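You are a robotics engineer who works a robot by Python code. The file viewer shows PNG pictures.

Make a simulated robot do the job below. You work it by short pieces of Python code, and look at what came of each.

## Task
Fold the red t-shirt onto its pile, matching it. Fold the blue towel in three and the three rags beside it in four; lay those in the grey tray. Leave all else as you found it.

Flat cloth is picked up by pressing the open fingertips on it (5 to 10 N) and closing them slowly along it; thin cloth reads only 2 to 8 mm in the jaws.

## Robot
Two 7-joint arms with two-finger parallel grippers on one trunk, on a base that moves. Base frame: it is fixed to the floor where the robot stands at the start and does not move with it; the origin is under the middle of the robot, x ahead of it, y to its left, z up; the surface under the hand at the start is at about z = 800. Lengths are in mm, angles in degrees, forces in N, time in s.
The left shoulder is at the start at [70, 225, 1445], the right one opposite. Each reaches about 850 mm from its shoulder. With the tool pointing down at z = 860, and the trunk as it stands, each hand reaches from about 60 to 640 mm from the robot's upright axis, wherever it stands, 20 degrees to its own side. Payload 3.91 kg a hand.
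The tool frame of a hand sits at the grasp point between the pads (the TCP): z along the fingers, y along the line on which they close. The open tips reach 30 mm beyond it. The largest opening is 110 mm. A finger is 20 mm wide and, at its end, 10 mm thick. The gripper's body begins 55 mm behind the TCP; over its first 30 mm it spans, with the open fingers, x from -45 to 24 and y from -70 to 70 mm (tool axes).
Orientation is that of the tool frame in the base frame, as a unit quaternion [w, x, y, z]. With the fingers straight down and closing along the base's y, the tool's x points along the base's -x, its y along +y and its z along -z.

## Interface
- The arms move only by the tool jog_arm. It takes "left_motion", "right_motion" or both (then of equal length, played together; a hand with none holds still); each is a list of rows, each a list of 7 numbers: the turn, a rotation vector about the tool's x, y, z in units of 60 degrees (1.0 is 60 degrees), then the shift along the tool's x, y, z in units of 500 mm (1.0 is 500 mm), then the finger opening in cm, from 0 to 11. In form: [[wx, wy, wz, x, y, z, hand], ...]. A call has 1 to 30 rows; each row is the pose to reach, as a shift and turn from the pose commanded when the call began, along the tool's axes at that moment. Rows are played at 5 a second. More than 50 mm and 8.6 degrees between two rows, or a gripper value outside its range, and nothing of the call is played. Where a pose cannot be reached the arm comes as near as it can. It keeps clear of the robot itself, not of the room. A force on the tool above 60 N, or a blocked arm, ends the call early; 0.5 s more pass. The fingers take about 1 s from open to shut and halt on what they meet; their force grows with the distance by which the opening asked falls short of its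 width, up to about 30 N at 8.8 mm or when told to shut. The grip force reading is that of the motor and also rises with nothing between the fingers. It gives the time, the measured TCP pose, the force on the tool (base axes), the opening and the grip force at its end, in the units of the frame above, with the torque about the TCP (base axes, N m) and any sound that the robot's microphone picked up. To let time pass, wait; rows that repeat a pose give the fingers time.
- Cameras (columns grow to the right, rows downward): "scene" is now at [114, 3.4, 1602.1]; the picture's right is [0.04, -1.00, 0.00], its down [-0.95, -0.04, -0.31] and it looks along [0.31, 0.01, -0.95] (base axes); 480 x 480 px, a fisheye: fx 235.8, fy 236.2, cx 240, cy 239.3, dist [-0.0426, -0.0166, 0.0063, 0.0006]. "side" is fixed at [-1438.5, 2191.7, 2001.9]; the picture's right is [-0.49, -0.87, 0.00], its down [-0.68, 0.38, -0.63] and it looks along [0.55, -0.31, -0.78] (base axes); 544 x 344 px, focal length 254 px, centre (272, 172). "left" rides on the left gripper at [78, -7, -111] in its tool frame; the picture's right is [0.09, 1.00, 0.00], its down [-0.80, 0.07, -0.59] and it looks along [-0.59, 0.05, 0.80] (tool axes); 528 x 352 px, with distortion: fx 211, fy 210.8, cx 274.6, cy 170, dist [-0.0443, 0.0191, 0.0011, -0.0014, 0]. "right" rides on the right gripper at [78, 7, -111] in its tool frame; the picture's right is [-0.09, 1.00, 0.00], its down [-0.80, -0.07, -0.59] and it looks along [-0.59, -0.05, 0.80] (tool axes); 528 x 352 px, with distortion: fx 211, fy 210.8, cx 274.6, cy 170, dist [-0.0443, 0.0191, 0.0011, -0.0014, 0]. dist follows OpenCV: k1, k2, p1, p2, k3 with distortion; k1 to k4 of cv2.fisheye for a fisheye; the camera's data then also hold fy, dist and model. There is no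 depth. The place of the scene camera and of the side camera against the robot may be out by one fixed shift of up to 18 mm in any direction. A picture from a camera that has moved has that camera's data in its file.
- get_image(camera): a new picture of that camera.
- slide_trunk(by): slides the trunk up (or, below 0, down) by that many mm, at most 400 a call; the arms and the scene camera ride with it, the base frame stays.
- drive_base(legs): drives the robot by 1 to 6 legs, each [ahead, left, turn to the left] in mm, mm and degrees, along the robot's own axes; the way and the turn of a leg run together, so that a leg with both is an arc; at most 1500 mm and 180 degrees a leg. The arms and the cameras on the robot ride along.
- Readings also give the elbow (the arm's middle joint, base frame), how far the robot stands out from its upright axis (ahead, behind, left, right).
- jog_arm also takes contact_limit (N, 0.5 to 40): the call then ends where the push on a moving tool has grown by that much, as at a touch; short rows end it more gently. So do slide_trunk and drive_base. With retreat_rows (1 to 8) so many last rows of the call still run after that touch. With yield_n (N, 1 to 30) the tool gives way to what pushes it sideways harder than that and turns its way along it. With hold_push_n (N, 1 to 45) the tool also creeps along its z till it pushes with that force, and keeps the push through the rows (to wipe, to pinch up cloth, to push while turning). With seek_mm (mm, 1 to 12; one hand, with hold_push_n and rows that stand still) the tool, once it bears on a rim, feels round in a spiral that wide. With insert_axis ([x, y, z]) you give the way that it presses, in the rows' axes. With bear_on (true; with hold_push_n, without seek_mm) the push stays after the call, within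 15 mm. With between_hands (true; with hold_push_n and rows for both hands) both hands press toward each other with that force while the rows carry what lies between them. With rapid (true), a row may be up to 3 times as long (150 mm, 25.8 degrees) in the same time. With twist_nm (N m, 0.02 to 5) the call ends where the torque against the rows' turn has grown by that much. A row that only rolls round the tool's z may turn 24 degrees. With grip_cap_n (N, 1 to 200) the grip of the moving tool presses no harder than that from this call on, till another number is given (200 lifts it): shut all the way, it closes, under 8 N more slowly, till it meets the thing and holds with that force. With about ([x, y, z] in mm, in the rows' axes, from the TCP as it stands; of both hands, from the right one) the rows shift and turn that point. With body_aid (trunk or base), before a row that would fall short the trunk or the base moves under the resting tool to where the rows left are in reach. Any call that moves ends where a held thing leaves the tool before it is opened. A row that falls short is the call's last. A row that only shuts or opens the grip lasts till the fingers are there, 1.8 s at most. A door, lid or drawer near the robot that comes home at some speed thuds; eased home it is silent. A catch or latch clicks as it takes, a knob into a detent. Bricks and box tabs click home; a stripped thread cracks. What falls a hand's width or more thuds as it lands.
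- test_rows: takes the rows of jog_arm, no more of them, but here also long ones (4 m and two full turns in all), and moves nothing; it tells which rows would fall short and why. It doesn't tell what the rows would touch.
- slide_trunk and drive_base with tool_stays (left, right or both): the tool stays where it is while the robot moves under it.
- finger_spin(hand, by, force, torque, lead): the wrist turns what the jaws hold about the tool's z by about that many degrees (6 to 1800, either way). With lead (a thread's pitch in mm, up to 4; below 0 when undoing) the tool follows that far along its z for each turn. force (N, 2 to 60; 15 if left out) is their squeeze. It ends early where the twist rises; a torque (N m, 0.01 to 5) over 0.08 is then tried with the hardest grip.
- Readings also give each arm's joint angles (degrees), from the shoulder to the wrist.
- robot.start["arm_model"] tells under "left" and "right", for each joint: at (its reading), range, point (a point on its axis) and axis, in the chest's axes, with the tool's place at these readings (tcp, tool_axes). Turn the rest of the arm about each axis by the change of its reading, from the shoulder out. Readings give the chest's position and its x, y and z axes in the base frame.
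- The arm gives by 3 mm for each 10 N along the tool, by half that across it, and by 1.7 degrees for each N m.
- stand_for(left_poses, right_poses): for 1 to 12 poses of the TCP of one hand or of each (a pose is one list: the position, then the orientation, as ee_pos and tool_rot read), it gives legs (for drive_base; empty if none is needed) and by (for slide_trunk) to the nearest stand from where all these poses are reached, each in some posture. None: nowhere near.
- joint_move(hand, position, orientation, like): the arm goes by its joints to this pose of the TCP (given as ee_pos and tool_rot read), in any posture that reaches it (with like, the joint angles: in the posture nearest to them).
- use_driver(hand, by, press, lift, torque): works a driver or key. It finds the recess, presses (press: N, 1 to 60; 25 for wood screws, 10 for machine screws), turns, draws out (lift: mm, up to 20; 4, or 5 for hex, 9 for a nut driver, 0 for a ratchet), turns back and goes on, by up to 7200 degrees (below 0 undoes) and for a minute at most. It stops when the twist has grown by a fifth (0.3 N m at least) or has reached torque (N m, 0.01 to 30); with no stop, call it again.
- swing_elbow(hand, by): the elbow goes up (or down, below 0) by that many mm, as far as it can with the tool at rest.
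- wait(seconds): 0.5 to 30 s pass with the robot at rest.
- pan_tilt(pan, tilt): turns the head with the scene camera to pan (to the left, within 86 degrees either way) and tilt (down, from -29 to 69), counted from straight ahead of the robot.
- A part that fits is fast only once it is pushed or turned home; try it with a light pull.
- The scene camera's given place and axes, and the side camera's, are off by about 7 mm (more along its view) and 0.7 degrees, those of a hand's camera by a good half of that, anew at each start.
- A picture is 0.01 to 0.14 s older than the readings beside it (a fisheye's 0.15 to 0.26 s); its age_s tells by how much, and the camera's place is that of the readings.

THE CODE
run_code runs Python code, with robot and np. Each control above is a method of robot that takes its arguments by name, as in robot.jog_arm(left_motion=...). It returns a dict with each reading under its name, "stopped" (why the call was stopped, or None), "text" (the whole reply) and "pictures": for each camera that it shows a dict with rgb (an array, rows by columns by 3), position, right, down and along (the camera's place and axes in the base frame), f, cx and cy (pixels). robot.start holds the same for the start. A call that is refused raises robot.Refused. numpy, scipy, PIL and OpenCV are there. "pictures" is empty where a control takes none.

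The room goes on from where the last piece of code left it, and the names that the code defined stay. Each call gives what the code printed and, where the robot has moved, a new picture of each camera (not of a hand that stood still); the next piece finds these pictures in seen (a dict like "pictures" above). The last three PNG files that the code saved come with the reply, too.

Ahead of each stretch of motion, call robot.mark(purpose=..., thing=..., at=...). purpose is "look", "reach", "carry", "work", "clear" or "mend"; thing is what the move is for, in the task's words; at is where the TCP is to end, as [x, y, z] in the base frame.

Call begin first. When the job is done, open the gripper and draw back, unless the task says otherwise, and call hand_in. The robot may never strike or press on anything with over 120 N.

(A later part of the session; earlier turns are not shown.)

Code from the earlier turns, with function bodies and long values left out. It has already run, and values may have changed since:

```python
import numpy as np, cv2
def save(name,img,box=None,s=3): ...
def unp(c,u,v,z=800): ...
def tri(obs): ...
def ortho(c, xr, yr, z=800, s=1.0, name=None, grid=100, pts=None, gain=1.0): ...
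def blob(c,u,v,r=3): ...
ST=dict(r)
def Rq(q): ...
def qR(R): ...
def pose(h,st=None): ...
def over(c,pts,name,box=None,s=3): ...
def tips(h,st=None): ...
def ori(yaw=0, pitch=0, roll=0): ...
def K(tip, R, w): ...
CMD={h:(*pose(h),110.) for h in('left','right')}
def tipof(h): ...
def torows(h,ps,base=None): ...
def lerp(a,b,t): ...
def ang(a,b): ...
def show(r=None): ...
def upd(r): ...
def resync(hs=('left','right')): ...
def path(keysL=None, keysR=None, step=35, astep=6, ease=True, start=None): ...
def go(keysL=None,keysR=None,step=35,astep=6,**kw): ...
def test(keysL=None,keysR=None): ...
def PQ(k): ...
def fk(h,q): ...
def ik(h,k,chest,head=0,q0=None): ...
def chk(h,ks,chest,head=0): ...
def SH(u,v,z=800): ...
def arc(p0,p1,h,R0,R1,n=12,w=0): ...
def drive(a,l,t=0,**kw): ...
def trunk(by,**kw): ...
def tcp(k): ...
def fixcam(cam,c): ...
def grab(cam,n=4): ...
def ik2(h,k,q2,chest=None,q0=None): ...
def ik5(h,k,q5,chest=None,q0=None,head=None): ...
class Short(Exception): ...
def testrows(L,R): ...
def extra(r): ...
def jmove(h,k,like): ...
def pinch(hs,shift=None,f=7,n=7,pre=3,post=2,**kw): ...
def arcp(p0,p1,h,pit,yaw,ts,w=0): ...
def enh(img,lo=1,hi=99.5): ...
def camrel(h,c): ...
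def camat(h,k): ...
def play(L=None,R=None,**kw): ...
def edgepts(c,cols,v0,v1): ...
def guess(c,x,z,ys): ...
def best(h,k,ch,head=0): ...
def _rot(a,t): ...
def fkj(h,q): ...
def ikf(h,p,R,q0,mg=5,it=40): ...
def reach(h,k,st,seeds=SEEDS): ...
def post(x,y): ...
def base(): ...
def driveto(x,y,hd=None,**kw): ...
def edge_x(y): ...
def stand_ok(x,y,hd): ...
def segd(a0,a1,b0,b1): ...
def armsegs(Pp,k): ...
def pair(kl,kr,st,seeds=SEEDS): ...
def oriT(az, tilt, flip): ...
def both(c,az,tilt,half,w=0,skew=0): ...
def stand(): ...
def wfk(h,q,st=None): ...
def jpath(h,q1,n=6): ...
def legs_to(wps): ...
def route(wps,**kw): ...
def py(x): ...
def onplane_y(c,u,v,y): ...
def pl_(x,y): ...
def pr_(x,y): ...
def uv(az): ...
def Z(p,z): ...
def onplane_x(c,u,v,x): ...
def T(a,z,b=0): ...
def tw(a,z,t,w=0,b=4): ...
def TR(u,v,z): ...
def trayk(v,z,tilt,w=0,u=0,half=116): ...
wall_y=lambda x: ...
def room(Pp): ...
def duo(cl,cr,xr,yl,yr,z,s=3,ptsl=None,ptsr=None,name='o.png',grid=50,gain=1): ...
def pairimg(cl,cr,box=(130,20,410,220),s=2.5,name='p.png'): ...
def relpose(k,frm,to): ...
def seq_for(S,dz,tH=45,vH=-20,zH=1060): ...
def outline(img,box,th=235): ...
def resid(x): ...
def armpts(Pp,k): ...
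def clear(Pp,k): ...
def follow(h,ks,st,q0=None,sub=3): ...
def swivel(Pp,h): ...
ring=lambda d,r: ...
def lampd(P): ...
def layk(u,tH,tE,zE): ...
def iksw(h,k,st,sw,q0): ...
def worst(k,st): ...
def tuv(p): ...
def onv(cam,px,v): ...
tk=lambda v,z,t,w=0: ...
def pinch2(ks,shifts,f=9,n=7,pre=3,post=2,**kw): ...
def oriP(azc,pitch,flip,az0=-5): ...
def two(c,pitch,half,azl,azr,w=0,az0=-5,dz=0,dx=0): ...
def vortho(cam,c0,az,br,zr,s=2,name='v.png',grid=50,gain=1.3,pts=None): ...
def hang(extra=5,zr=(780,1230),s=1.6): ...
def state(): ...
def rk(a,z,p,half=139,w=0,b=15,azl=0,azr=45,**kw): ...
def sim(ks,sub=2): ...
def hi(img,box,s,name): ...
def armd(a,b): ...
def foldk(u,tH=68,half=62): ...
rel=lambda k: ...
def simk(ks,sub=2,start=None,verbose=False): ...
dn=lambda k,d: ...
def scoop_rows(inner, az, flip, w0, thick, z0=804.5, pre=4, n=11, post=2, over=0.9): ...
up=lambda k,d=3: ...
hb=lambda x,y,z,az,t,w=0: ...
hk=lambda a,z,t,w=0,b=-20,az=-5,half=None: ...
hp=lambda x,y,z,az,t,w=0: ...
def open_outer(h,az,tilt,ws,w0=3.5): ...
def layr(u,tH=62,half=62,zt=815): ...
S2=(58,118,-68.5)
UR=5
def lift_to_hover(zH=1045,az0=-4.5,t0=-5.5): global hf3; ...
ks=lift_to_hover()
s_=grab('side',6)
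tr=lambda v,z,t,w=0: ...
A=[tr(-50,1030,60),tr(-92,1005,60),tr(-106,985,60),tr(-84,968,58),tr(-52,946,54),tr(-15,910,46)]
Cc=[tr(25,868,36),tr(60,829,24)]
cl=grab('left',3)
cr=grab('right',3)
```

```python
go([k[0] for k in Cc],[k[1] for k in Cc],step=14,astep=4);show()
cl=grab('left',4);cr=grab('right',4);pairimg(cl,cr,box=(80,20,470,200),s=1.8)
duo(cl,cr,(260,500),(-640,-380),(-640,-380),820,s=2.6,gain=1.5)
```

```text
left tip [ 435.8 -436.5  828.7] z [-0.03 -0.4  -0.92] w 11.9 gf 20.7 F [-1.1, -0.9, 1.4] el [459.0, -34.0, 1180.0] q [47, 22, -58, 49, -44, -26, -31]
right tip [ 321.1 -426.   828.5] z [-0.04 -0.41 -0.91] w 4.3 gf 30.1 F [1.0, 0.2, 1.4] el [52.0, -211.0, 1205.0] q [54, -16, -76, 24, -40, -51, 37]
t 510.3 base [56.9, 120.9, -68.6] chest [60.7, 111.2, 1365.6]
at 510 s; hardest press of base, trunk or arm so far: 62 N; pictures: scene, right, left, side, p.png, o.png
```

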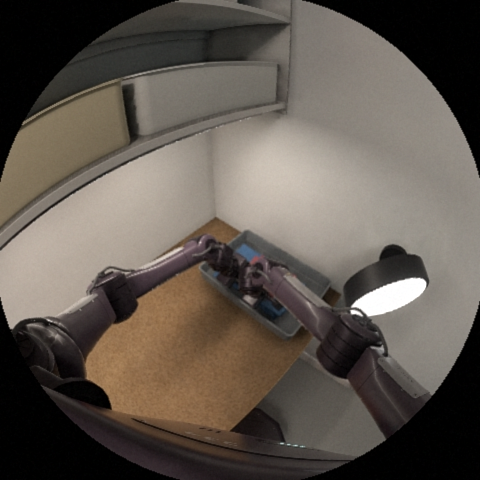

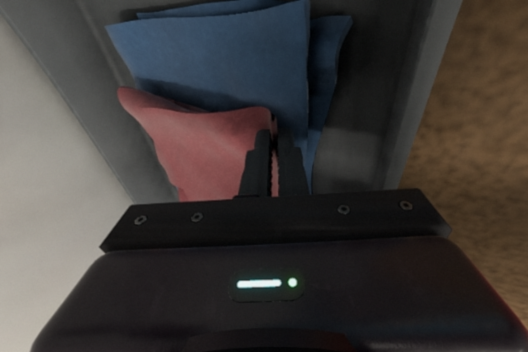

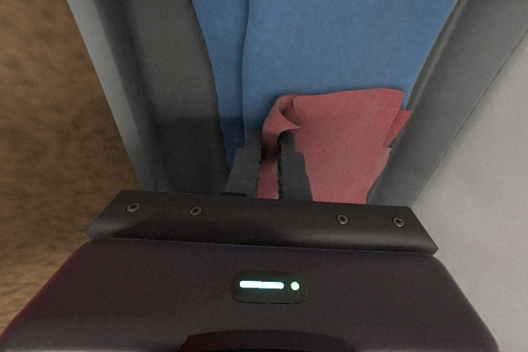

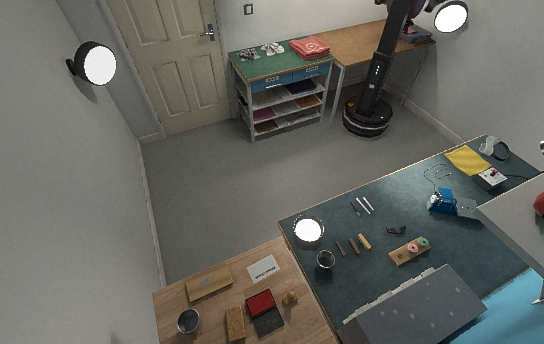

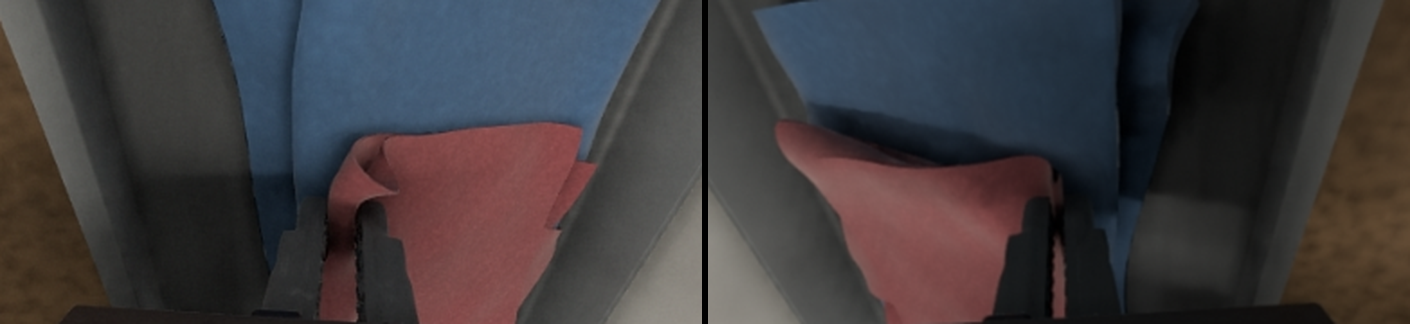

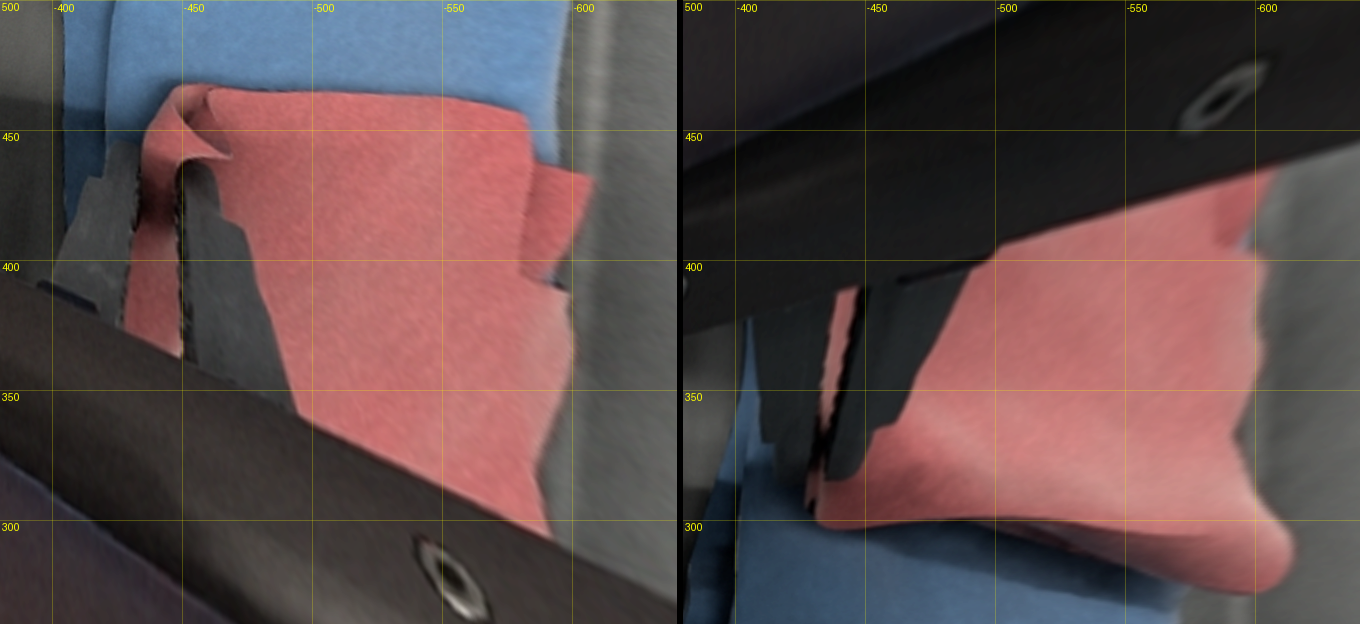

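```python
D=[tr(66,828,24),tr(72,827,24),tr(73,827,24,12),tr(77,829,23,22),tr(82,832,22,32),tr(86,840,21,34)]
E=[tr(92,880,22,34),tr(125,950,28,34)]
print(testrows([k[0] for k in D+E],[k[1] for k in D+E]))
play([k[0] for k in D],[k[1] for k in D],grip_cap_n=25)
robot.mark(purpose='clear',thing='pink rag',at=tcp(E[-1][0]))
go([k[0] for k in E],[k[1] for k in E],step=26);show();state()
cl=grab('left',6);cr=grab('right',6);pairimg(cl,cr,box=(130,20,420,200),s=2.4)
duo(cl,cr,(240,500),(-640,-380),(-640,-380),820,s=2.6,gain=1.5)
```

```text
every row is in reach
left tip [ 440.4 -371.6  950.1] z [-0.04 -0.47 -0.88] w 35.1 gf 0.0 F [0.6, -0.9, -0.4] el [528.0, 52.0, 1198.0] q [41, 42, -48, 88, -59, -34, -11]
right tip [ 326.4 -360.6  949.8] z [-0.04 -0.47 -0.88] w 33.8 gf 0.1 F [1.0, 1.6, 1.6] el [21.0, -212.0, 1176.0] q [48, -11, -55, 58, -74, -85, 61]
t 514.9 base [56.9, 120.9, -68.6] chest [61.1, 112.2, 1364.4]
left clear [274. 259. 109.]
right clear [ 94. 259. 243.]
at 515 s; hardest press of base, trunk or arm so far: 62 N; pictures: scene, right, left, side, p.png, o.png
```

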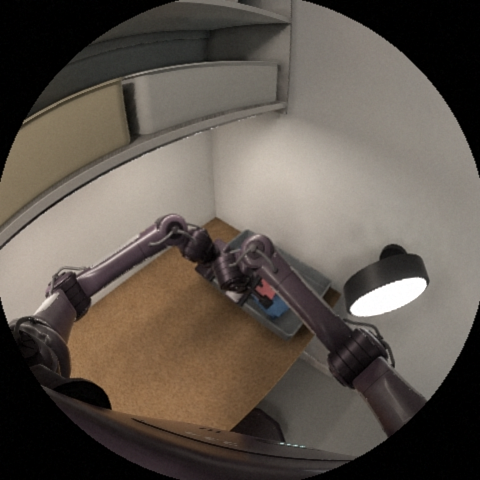

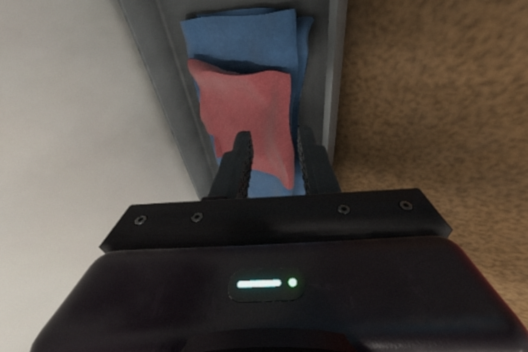

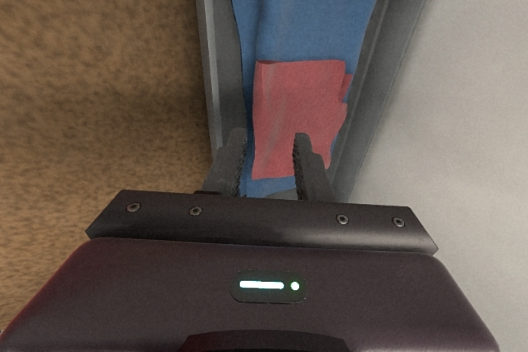

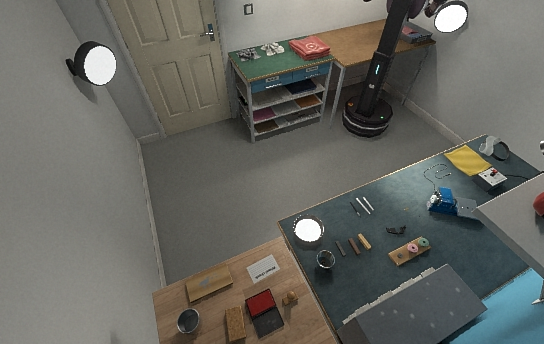

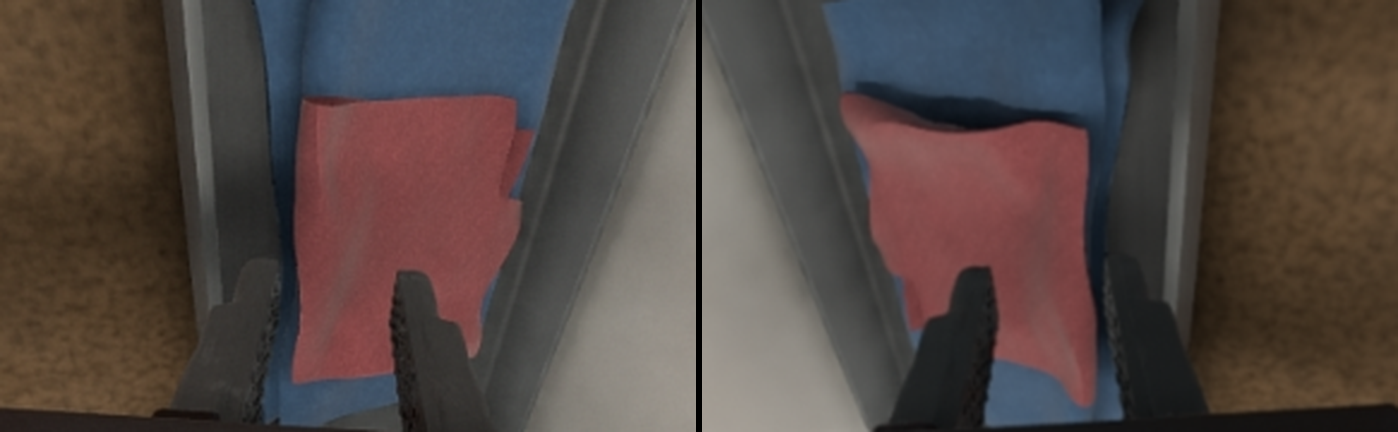

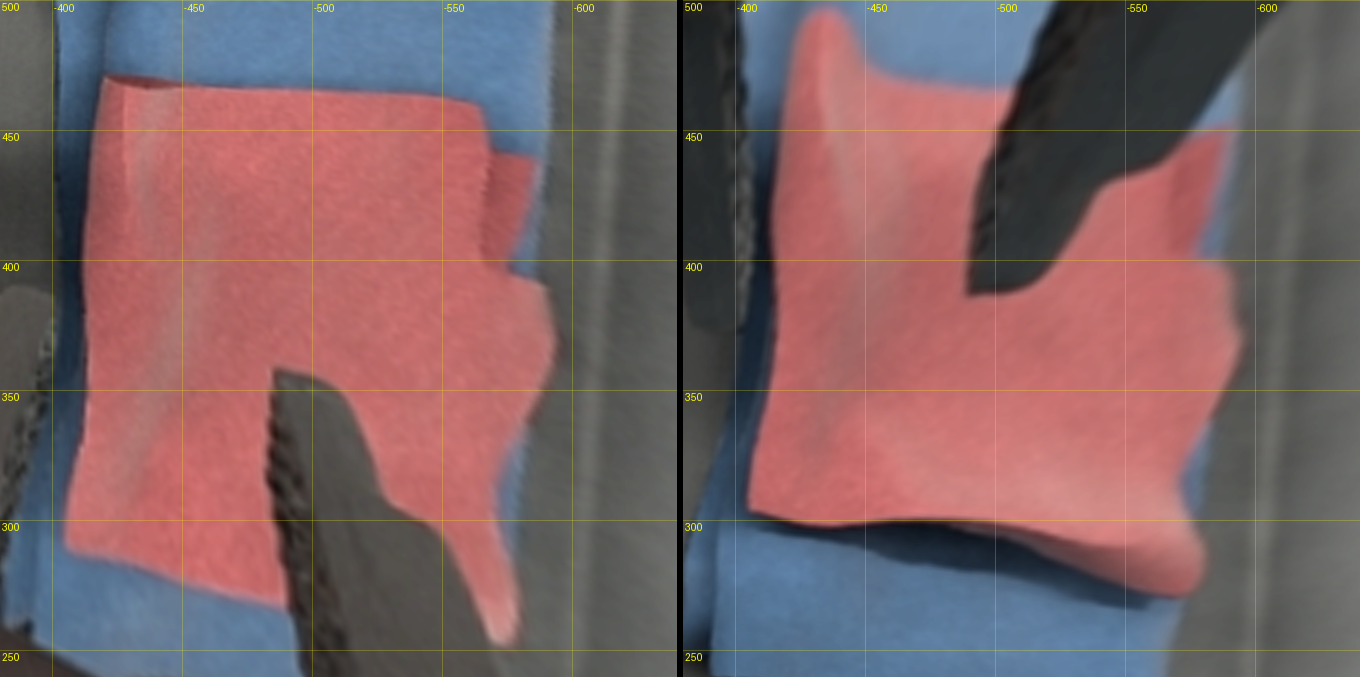

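```python
robot.mark(purpose='reach',thing='grey rag',at=[705,1130,900])
route([(-50,185,-38),(-170,380,-8),(-170,900,-5),(40,1190,-5)]);show()
c=grab('scene',6);ortho(c,(600,950),(800,1400),z=808,s=2,name='a.png',grid=50,gain=1.2)
cl=grab('left',8);cr=grab('right',8)
duo(cl,cr,(650,930),(1070,1350),(1070,1350),806,s=2.5,gain=1.4)
```

```text
left tip [ 650.7 1316.5  949.4] z [ 0.4  -0.24 -0.88] w 35.1 gf 0.1 F [-0.8, -1.8, -0.6] el [310.0, 1582.0, 1198.0] q [41, 42, -48, 88, -59, -33, -12]
right tip [ 590.  1219.8  949.6] z [ 0.4  -0.24 -0.88] w 33.8 gf 0.0 F [-0.7, 1.7, 0.2] el [320.0, 1011.0, 1176.0] q [48, -11, -55, 58, -74, -84, 61]
t 523.9 base [41.0, 1189.2, -5.4] chest [48.8, 1191.9, 1364.4]
at 524 s; hardest press of base, trunk or arm so far: 62 N; pictures: scene, right, left, side, a.png, o.png
```

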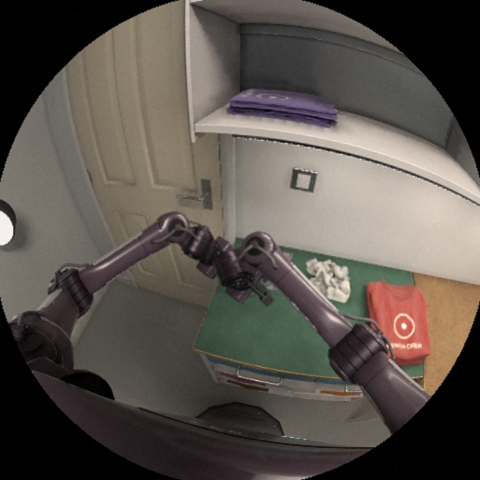

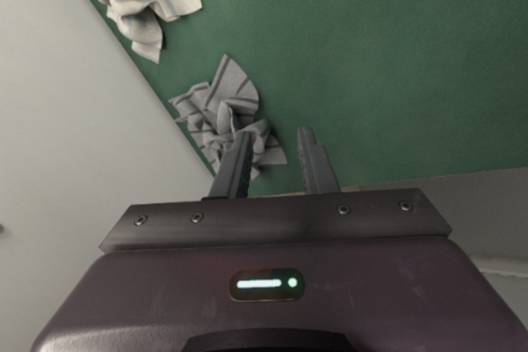

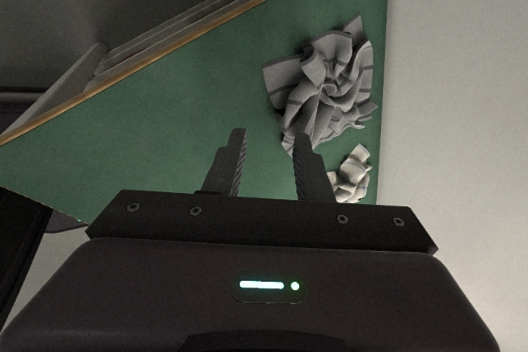

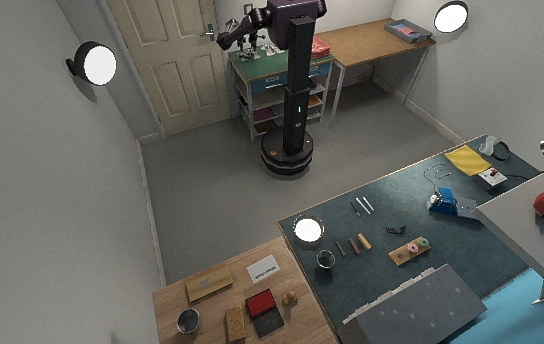

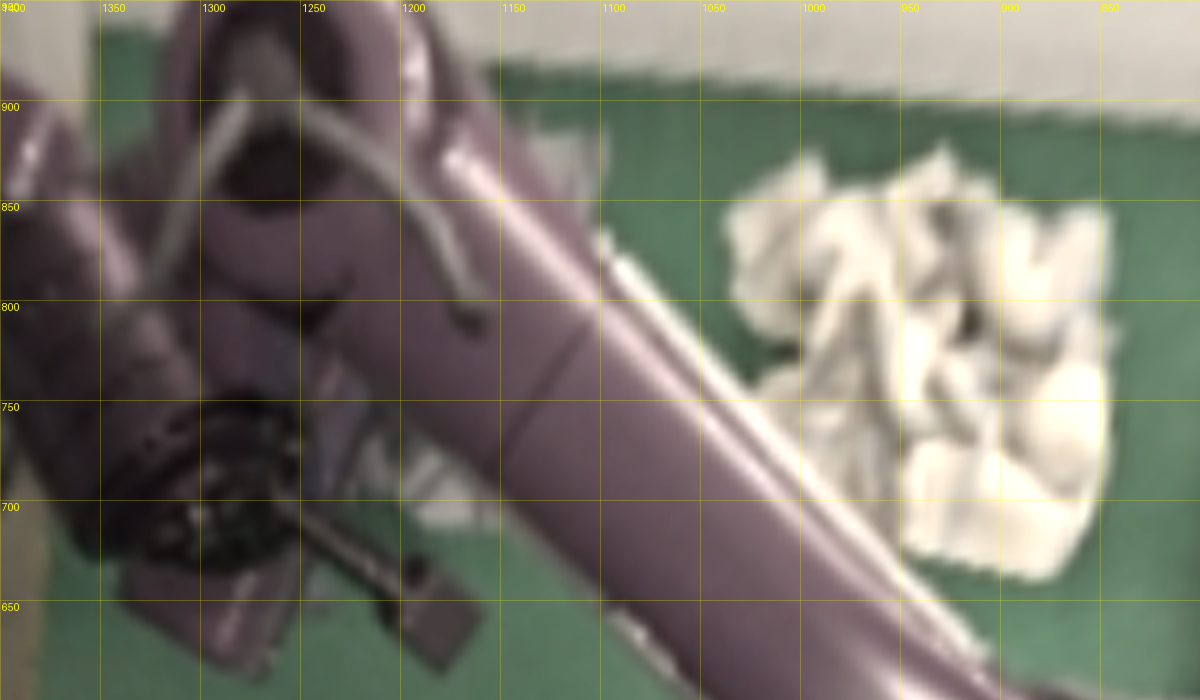

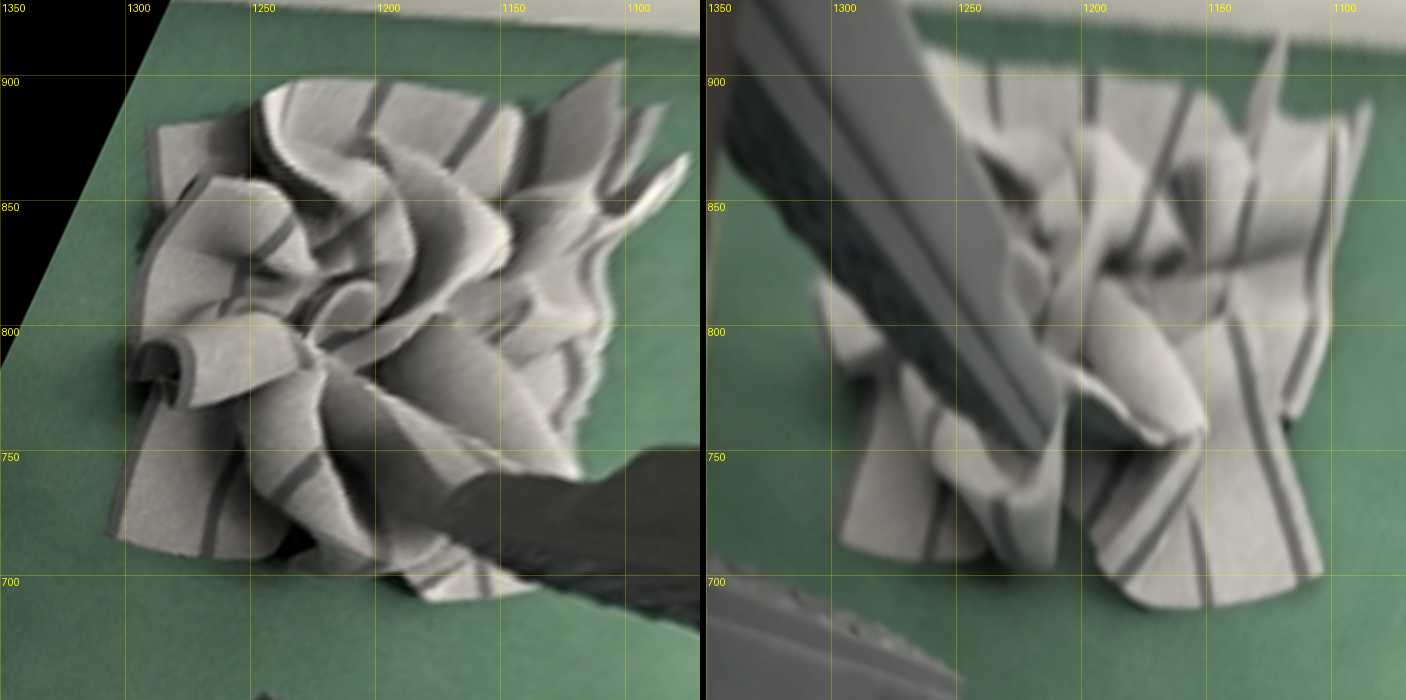

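```python
import inspect
print(state())
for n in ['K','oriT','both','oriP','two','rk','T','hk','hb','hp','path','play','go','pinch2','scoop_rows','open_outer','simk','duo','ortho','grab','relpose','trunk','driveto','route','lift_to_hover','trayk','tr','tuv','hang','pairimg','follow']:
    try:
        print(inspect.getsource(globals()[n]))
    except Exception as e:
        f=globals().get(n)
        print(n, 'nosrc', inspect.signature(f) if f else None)
```

```text
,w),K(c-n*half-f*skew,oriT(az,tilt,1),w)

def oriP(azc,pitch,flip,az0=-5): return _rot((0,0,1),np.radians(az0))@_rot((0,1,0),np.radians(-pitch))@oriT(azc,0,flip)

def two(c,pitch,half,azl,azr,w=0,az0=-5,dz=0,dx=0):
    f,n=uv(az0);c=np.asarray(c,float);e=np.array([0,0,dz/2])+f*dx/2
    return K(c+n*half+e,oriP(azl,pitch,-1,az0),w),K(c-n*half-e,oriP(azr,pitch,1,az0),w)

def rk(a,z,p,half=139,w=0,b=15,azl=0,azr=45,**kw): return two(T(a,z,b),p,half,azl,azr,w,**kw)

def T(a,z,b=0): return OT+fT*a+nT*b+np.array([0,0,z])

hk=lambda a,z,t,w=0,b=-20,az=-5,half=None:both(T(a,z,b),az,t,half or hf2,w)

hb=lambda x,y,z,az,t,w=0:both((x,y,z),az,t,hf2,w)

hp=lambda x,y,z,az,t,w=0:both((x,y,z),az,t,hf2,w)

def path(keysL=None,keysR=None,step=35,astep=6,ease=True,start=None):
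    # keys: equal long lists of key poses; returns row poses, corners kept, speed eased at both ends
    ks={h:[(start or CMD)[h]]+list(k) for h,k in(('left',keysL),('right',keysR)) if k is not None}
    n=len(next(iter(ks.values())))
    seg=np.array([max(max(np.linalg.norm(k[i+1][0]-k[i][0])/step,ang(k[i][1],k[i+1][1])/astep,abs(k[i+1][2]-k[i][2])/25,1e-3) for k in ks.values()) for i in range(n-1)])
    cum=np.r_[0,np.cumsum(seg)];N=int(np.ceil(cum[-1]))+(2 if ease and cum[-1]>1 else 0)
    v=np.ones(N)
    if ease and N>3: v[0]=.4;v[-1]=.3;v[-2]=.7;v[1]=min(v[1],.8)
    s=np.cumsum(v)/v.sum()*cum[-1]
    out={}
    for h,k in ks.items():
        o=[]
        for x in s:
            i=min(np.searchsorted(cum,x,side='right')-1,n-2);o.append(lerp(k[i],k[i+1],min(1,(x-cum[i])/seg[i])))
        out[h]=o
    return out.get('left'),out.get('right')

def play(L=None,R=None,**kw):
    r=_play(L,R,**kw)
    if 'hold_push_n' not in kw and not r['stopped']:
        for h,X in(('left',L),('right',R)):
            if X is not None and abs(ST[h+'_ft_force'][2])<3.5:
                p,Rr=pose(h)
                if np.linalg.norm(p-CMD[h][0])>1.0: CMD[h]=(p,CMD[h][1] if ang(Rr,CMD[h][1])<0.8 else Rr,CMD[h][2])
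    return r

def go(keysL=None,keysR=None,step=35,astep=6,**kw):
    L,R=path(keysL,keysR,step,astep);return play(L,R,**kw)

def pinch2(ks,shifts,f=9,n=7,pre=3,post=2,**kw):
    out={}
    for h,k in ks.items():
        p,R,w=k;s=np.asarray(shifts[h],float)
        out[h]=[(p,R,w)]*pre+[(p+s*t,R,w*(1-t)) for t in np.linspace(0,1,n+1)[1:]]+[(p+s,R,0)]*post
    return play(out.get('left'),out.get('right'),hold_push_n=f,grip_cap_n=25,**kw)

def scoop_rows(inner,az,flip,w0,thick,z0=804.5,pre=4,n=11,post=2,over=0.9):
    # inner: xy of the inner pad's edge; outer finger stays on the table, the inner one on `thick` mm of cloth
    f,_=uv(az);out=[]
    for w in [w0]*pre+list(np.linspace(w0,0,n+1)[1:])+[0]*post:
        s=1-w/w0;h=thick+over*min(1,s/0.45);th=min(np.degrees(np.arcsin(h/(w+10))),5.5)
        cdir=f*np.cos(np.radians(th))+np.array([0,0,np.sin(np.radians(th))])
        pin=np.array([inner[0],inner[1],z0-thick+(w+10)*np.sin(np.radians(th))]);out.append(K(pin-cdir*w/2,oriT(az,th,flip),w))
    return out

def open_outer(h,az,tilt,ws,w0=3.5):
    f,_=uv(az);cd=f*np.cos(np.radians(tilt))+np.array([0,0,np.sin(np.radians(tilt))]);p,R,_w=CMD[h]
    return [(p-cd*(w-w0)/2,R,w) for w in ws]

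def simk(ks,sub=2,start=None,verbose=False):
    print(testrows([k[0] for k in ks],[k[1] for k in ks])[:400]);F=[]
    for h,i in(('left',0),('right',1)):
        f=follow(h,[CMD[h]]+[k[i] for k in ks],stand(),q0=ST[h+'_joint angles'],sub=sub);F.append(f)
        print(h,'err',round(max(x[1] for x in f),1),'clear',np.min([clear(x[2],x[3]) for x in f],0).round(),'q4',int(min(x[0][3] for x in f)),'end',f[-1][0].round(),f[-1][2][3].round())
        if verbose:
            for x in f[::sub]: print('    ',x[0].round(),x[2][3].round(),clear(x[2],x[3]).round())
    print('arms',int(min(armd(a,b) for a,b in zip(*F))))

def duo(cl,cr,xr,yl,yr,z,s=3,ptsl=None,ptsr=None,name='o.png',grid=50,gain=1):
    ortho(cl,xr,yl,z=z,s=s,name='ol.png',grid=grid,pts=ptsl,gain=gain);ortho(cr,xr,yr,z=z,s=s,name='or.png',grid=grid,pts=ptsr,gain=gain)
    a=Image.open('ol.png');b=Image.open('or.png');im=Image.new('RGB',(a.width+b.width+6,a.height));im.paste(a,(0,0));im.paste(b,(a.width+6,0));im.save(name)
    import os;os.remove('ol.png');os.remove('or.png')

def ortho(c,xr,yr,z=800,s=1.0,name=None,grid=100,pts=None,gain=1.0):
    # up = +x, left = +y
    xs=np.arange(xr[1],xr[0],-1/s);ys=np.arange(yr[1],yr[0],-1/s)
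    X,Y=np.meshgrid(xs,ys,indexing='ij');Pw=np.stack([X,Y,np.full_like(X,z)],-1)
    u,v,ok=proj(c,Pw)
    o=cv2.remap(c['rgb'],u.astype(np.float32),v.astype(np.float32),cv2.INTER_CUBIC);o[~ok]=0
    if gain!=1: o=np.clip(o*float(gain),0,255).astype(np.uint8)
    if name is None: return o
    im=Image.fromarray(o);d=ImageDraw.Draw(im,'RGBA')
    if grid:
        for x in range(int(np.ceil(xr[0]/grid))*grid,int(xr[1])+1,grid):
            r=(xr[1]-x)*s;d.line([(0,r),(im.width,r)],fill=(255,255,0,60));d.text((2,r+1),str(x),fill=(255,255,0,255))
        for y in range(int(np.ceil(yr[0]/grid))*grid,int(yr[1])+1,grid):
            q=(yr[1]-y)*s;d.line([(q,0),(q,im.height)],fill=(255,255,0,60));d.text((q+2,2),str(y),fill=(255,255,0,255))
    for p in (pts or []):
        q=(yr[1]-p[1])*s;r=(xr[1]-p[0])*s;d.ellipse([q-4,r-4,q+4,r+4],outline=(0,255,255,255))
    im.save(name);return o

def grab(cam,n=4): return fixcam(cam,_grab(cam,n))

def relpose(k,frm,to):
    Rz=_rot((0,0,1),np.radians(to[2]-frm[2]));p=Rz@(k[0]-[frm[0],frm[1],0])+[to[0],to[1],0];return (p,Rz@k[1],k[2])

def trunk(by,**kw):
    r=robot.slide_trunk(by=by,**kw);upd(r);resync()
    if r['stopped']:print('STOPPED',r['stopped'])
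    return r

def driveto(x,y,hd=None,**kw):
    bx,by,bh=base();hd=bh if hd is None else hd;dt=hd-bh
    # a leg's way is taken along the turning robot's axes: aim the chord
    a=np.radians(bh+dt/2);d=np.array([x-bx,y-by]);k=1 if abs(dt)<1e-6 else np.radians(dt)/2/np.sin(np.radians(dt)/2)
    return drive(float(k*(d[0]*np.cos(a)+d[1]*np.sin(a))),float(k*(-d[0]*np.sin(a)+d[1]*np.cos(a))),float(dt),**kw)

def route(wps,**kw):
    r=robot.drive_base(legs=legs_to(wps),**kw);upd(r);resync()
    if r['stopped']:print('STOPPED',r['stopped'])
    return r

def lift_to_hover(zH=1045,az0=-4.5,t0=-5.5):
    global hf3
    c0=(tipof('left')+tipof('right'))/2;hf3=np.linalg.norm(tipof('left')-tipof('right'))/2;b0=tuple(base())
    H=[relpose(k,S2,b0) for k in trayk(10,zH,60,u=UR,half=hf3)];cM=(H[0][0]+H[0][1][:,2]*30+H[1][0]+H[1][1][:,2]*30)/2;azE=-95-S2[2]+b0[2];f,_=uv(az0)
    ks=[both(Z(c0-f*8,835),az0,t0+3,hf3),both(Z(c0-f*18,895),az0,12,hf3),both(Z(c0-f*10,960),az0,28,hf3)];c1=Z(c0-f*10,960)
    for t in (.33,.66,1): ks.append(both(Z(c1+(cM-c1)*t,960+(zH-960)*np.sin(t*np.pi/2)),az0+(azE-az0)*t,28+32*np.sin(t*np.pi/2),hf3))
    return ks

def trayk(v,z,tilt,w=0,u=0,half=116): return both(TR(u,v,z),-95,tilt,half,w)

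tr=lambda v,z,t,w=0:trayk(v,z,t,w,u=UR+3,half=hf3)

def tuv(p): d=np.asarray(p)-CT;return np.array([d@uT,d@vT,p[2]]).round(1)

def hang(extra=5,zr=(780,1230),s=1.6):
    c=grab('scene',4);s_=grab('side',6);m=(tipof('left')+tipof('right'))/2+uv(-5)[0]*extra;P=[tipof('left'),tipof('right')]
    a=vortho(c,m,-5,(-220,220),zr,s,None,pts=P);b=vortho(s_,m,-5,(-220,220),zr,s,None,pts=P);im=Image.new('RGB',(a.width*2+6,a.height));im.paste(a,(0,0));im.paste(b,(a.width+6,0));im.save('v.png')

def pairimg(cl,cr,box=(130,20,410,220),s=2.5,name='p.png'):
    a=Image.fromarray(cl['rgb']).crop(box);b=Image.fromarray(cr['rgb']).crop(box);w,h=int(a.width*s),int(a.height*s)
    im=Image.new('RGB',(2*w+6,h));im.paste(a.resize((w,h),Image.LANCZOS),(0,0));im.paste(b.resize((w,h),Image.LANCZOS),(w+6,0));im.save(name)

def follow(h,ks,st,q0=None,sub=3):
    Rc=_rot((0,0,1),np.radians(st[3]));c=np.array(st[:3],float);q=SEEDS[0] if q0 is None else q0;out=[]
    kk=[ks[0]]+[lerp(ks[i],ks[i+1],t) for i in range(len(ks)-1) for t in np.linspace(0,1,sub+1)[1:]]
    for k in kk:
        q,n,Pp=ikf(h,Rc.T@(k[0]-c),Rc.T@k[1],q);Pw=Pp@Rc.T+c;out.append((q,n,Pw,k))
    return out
at 524 s; hardest press of base, trunk or arm so far: 62 N; pictures: none, as the robot has not moved
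```

```python
state()
cs=grab('scene',6);cl=grab('left',4);cr=grab('right',4)
ortho(cs,(600,960),(800,1420),z=801,s=2,name='a.png',grid=50,gain=1.3)
pairimg(cl,cr,box=(0,0,528,352),s=1.4)
```

```text
left clear [1718. 1936.  178.]
right clear [1297. 1530.  193.]
at 524 s; hardest press of base, trunk or arm so far: 62 N; pictures: a.png, p.png
```

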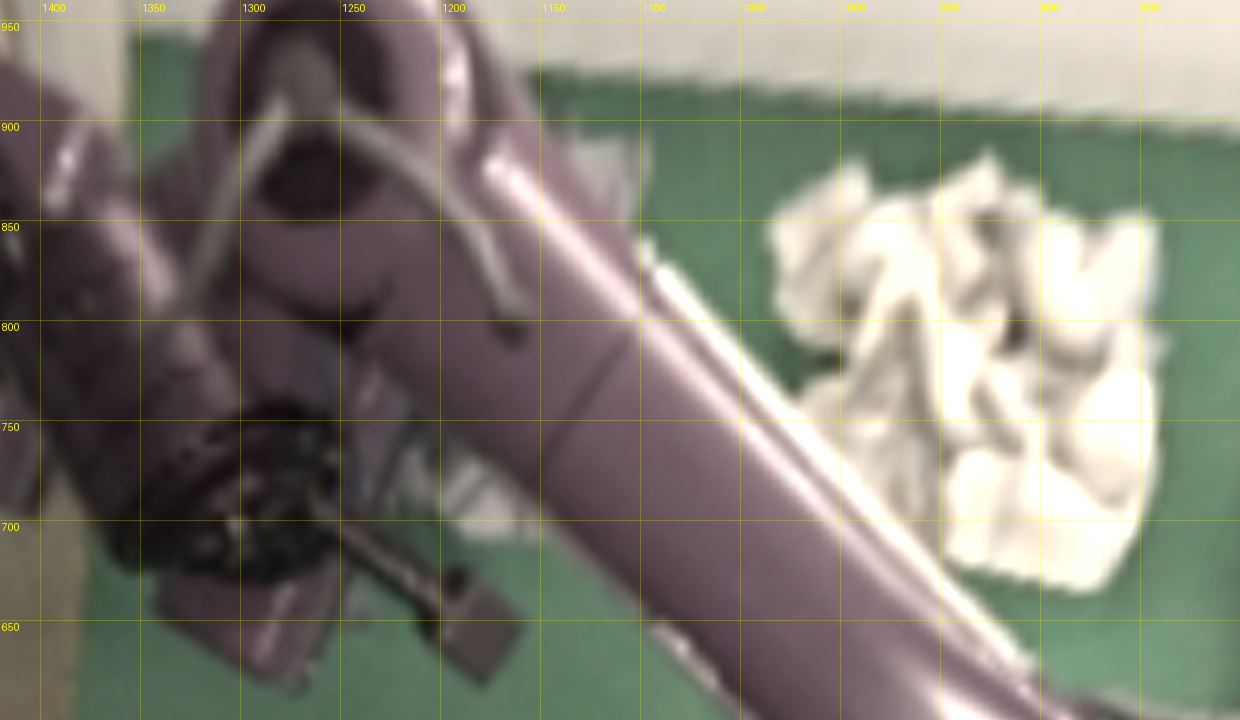

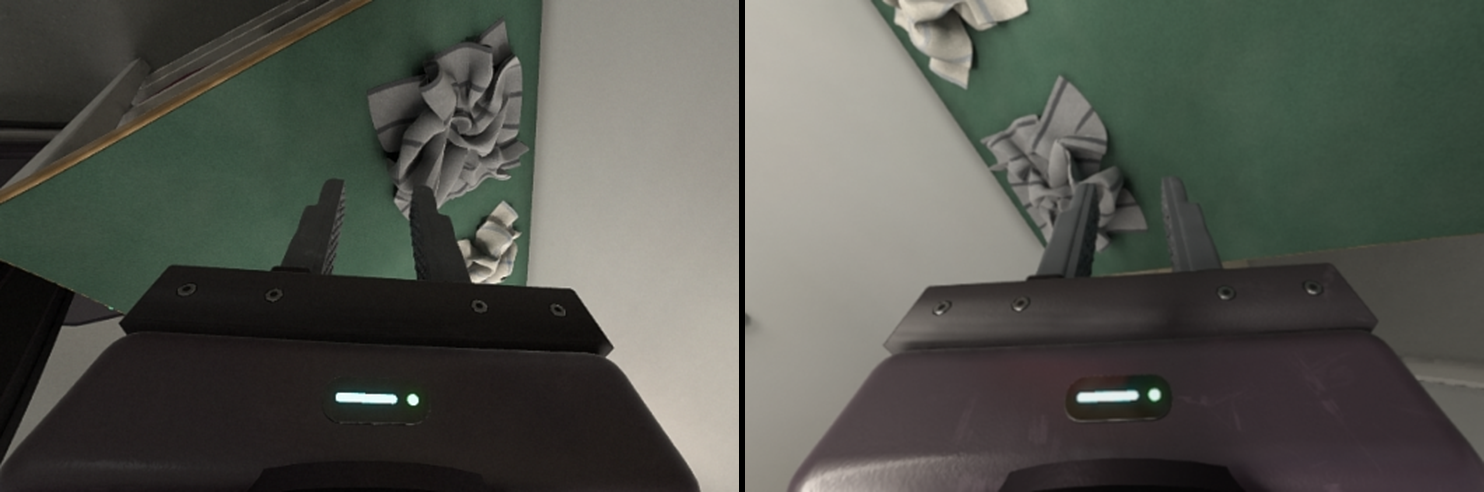

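```python
cl=grab('left',8);cr=grab('right',8)
duo(cl,cr,(660,940),(1070,1350),(1070,1350),z=801,s=2.6,gain=1.5)
print(base(),ST['chest position'],ST['left_joint angles'],ST['right_joint angles'])
```

```text
(48.8, 1191.9, np.float64(-5.03153934615682)) [48.8, 1191.9, 1364.4] [41.0, 42.1, -48.4, 88.4, -58.8, -33.4, -11.5] [47.6, -10.8, -55.4, 57.5, -73.7, -84.5, 61.0]
at 524 s; hardest press of base, trunk or arm so far: 62 N; pictures: o.png
```

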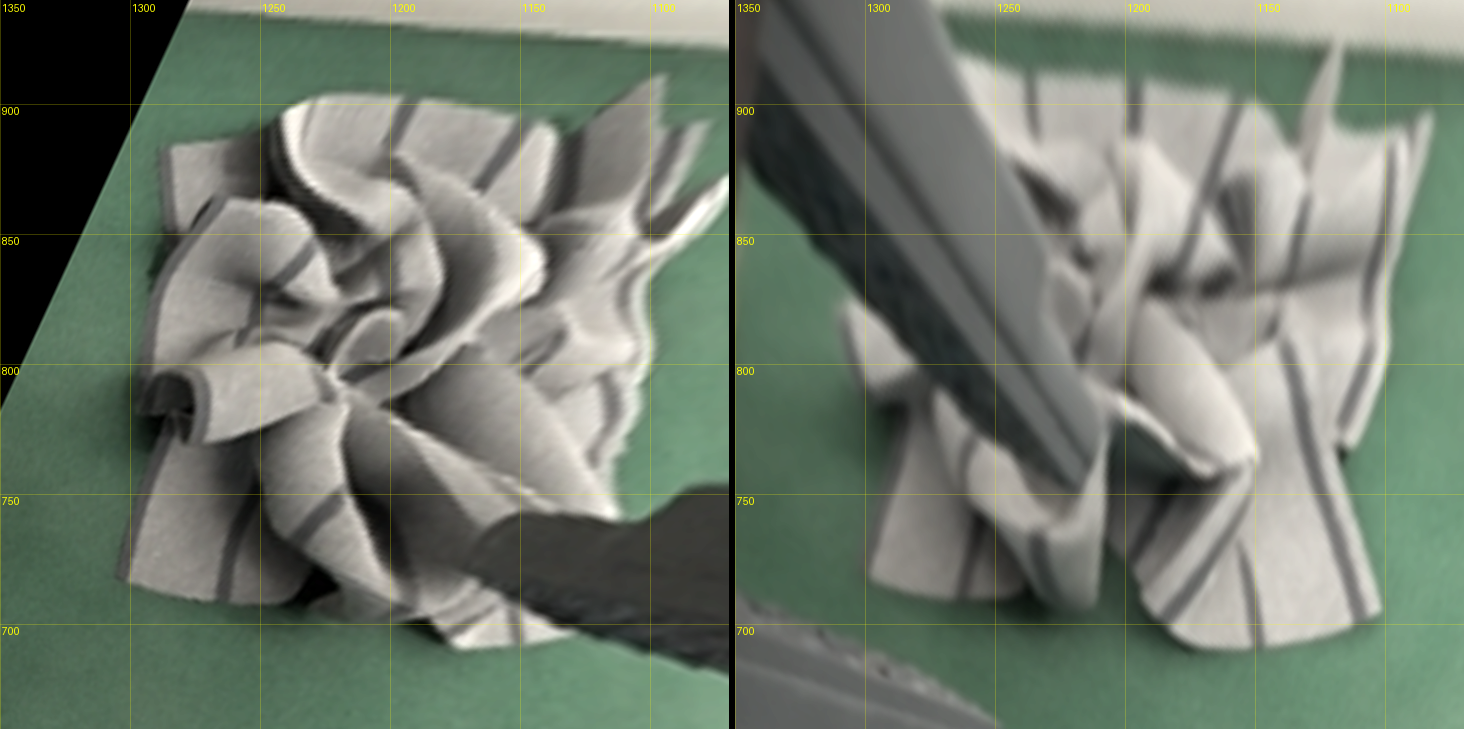

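```python
print({k:v for k,v in ST.items() if 'out' in k or 'stand' in k})
cL=np.array([718,1302.]);cR=np.array([705,1103.])
def ck(c,az,d,lat,z,flip,w=32,tilt=0):
    f,n=uv(az);return K(np.r_[c,z]+f*d+n*lat,oriT(az,tilt,flip),w)
for st in [(48.8,1191.9,1364,-5),(48.8,1191.9,1300,-5),(85,1200,1364,-5),(85,1200,1320,-5),(85,1200,1280,-5)]:
    for azl,azr in [(-35,30),(-25,20)]:
        kl=ck(cL,azl,26,-5,804,-1);kr=ck(cR,azr,26,7,804,1)
        b0=tuple(base());F=[]
        for h,k in(('left',kl),('right',kr)):
            k0=relpose(CMD[h],b0,(st[0],st[1],st[3]));k0=(k0[0]+[0,0,st[2]-1364.4],k0[1],k0[2])
            f=follow(h,[k0,up(k,60),k],st,q0=ST[h+'_joint angles'],sub=4);F.append(f)
            print(st,azl,h,round(max(x[1] for x in f),1),f[-1][0].round(),f[-1][2][3].round())
        print('  arms',int(min(armd(a,b) for a,b in zip(*F))))
```

```text
{'stands out': [620.0, 260.0, 500.0, 290.0], "left joints allow a turn about the tool's z of": [160.0, -150.0], "right joints allow a turn about the tool's z of": [150.0, -160.0], 'left hand out of reach, approached as far as the arm can': 'row 1', 'right hand out of reach, approached as far as the arm can': 'row 1'}
(48.8, 1191.9, 1364, -5) -35 left 110.1 [ 48.  -2. -15.  22. -16. -82. -95.] [ 359. 1337. 1178.]
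(48.8, 1191.9, 1364, -5) -35 right 298.2 [  46.  -19.   18.   22.   11.  -83. -124.] [ 305. 1035. 1162.]
  arms 114
(48.8, 1191.9, 1364, -5) -25 left 117.8 [ 48.  -2. -16.  22. -16. -83. -85.] [ 359. 1337. 1178.]
(48.8, 1191.9, 1364, -5) -25 right 185.3 [ 47. -12.  -1.  22. -16. -91. -86.] [ 339.  975. 1188.]
  arms 114
(48.8, 1191.9, 1300, -5) -35 left 20.4 [  53.   -4.   -6.   22.  -12.  -75. -102.] [ 380. 1349. 1137.]
(48.8, 1191.9, 1300, -5) -35 right 42.5 [  52.  -19.   -7.   22.   17.  -69. -123.] [ 339. 1040. 1143.]
  arms 114
(48.8, 1191.9, 1300, -5) -25 left 25.5 [ 53.  -3.  -7.  22. -15. -75. -90.] [ 380. 1349. 1137.]
(48.8, 1191.9, 1300, -5) -25 right 118.2 [  52.  -18.    1.   22.   15.  -89. -114.] [ 347.  998. 1140.]
  arms 114
(85, 1200, 1364, -5) -35 left 20.3 [  47.   -4.   -9.   22.  -10.  -69. -101.] [ 396. 1355. 1175.]
(85, 1200, 1364, -5) -35 right 98.5 [  45.  -17.   -5.   22.   18.  -80. -125.] [ 364. 1003. 1177.]
  arms 114
(85, 1200, 1364, -5) -25 left 26.3 [ 47.  -4.  -9.  22. -13. -69. -89.] [ 395. 1355. 1175.]
(85, 1200, 1364, -5) -25 right 105.6 [  45.  -17.   -3.   22.   17.  -81. -115.] [ 365. 1002. 1177.]
  arms 114
(85, 1200, 1320, -5) -35 left 0.5 [ 51.  -4. -10.  22. -18. -72. -94.] [ 414. 1375. 1148.]
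(85, 1200, 1320, -5) -35 right 35.3 [ 50. -12. -16.  22. -18. -74. -88.] [ 367. 1044. 1149.]
  arms 114
(85, 1200, 1320, -5) -25 left 0.4 [ 51.  -4.  -8.  22. -12. -73. -90.] [ 413. 1372. 1148.]
(85, 1200, 1320, -5) -25 right 40.0 [ 50. -12. -16.  22. -20. -74. -77.] [ 367. 1043. 1149.]
  arms 114
(85, 1200, 1280, -5) -35 left 4.3 [  78.   -5. -142.   22.  -52.   39.   17.] [ 455. 1355. 1205.]
(85, 1200, 1280, -5) -35 right 6.1 [  53.  -16.  -11.   22.    0.  -76. -106.] [ 381. 1034. 1125.]
  arms 114
(85, 1200, 1280, -5) -25 left 5.6 [  78.   -5. -142.   22.  -51.   39.   27.] [ 455. 1357. 1205.]
(85, 1200, 1280, -5) -25 right 7.7 [ 54. -16. -11.  22.   0. -76. -96.] [ 382. 1032. 1126.]
  arms 114
at 524 s; hardest press of base, trunk or arm so far: 62 N; pictures: none, as the robot has not moved
```

```python
for st in [(88,1200,1300,-5),(88,1200,1250,-5),(88,1200,1200,-5),(88,1225,1250,-5),(88,1225,1280,0),(88,1200,1280,0)]:
    for azl,azr in [(-30,25)]:
        kl=ck(cL,azl,26,-5,804,-1);kr=ck(cR,azr,26,7,804,1)
        b0=tuple(base());F=[]
        for h,k in(('left',kl),('right',kr)):
            k0=relpose(CMD[h],b0,(st[0],st[1],st[3]));k0=(k0[0]+[0,0,st[2]-1364.4],k0[1],k0[2])
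            f=follow(h,[k0,up(k,40),k],st,q0=ST[h+'_joint angles'],sub=8);F.append(f)
            print(st,azl,h,[round(x[1]) for x in f[::2]],f[-1][0].round(),f[-1][2][3].round())
        print('  arms',int(min(armd(a,b) for a,b in zip(*F))),armd(F[0][-1],F[1][-1]))
def pl(k): return [float(x) for x in np.r_[k[0],qR(k[1])]]
print(robot.stand_for(left_poses=[pl(kl)],right_poses=[pl(kr)])['text'])
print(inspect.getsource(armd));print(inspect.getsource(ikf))
```

```text
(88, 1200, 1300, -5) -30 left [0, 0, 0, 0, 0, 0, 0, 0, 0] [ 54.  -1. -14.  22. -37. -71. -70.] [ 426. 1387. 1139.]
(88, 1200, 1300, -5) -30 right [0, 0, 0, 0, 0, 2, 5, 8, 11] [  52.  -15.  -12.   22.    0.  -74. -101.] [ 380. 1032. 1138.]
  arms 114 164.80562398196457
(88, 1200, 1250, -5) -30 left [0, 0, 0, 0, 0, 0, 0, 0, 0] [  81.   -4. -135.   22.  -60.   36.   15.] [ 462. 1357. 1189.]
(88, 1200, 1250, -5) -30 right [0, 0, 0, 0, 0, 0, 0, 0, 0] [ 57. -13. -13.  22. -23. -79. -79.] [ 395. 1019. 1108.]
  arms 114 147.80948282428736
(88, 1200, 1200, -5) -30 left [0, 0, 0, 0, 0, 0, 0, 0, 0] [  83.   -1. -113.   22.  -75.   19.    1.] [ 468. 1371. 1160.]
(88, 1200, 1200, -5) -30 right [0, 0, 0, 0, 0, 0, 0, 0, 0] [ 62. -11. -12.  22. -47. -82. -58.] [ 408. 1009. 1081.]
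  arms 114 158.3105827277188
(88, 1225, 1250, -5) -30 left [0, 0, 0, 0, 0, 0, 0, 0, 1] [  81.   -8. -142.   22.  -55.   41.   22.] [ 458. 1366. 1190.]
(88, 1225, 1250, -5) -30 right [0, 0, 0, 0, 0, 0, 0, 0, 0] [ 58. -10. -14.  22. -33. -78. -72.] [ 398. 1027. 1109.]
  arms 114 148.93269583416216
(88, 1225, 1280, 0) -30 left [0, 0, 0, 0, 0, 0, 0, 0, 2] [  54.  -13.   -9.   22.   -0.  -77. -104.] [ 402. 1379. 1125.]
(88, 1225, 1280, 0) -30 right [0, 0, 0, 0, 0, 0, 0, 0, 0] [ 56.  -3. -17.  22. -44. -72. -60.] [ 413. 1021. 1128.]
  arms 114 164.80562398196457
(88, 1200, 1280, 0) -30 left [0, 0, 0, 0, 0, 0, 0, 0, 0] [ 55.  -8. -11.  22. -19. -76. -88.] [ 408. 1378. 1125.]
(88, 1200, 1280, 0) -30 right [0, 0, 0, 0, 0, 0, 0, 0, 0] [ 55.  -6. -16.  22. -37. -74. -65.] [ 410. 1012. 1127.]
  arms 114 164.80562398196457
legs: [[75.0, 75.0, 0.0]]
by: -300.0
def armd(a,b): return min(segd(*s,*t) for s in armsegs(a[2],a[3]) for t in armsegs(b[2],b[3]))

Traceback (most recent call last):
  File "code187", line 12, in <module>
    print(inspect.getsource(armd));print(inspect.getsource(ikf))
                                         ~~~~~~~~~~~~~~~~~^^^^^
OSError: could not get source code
at 524 s; hardest press of base, trunk or arm so far: 62 N; pictures: scene, side
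```

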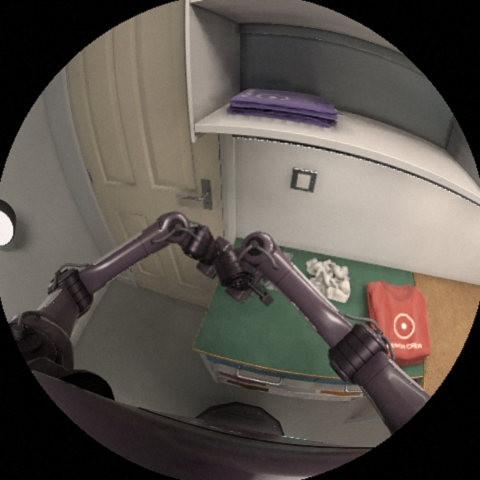

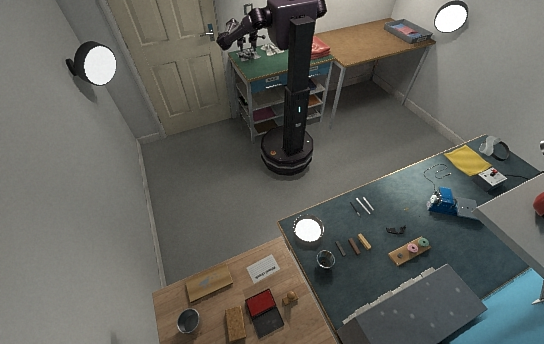

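```python
S=(98,1205,-3);b0=tuple(base())
kl=ck(cL,-30,26,-5,804,-1);kr=ck(cR,28,26,7,804,1)
hl=up(relpose(kl,S,b0),162);hr=up(relpose(kr,S,b0),162)
simk([(hl,hr)],sub=6)
robot.mark(purpose='reach',thing='grey rag',at=[float(x) for x in kl[0]])
r=go([hl],[hr]);print(r['stopped'])
driveto(*S);print(base())
trunk(-95);print(ST['chest position'],tipof('left'),tipof('right'),ST['left_joint angles'],ST['right_joint angles'])
cl=grab('left',6);cr=grab('right',6)
duo(cl,cr,(670,830),(1200,1360),(1050,1210),z=801,s=4,gain=1.5,grid=20)
```

```text
every row is in reach
left err 4.6 clear [1655. 1848.   87.] q4 22 end [ 80.  -0. -94.  22. -79.  -1.  -5.] [ 427. 1363. 1313.]
right err 0.4 clear [1296. 1530.  145.] q4 22 end [ 63.  -7. -16.  22. -65. -78. -42.] [ 371.  981. 1247.]
arms 114
None
(98.5, 1206.3, np.float64(-2.9119046837328284))
[95.6, 1205.1, 1268.9] [ 738.06996877 1286.55191027  871.00005994] [ 722.36165756 1124.00292254  872.80023991] [77.1, -3.9, -59.2, 7.4, -79.1, -32.6, -22.5] [66.3, -6.9, -22.4, 18.9, -70.8, -71.2, -35.5]
at 531 s; hardest press of base, trunk or arm so far: 62 N; pictures: scene, right, left, side, o.png
```

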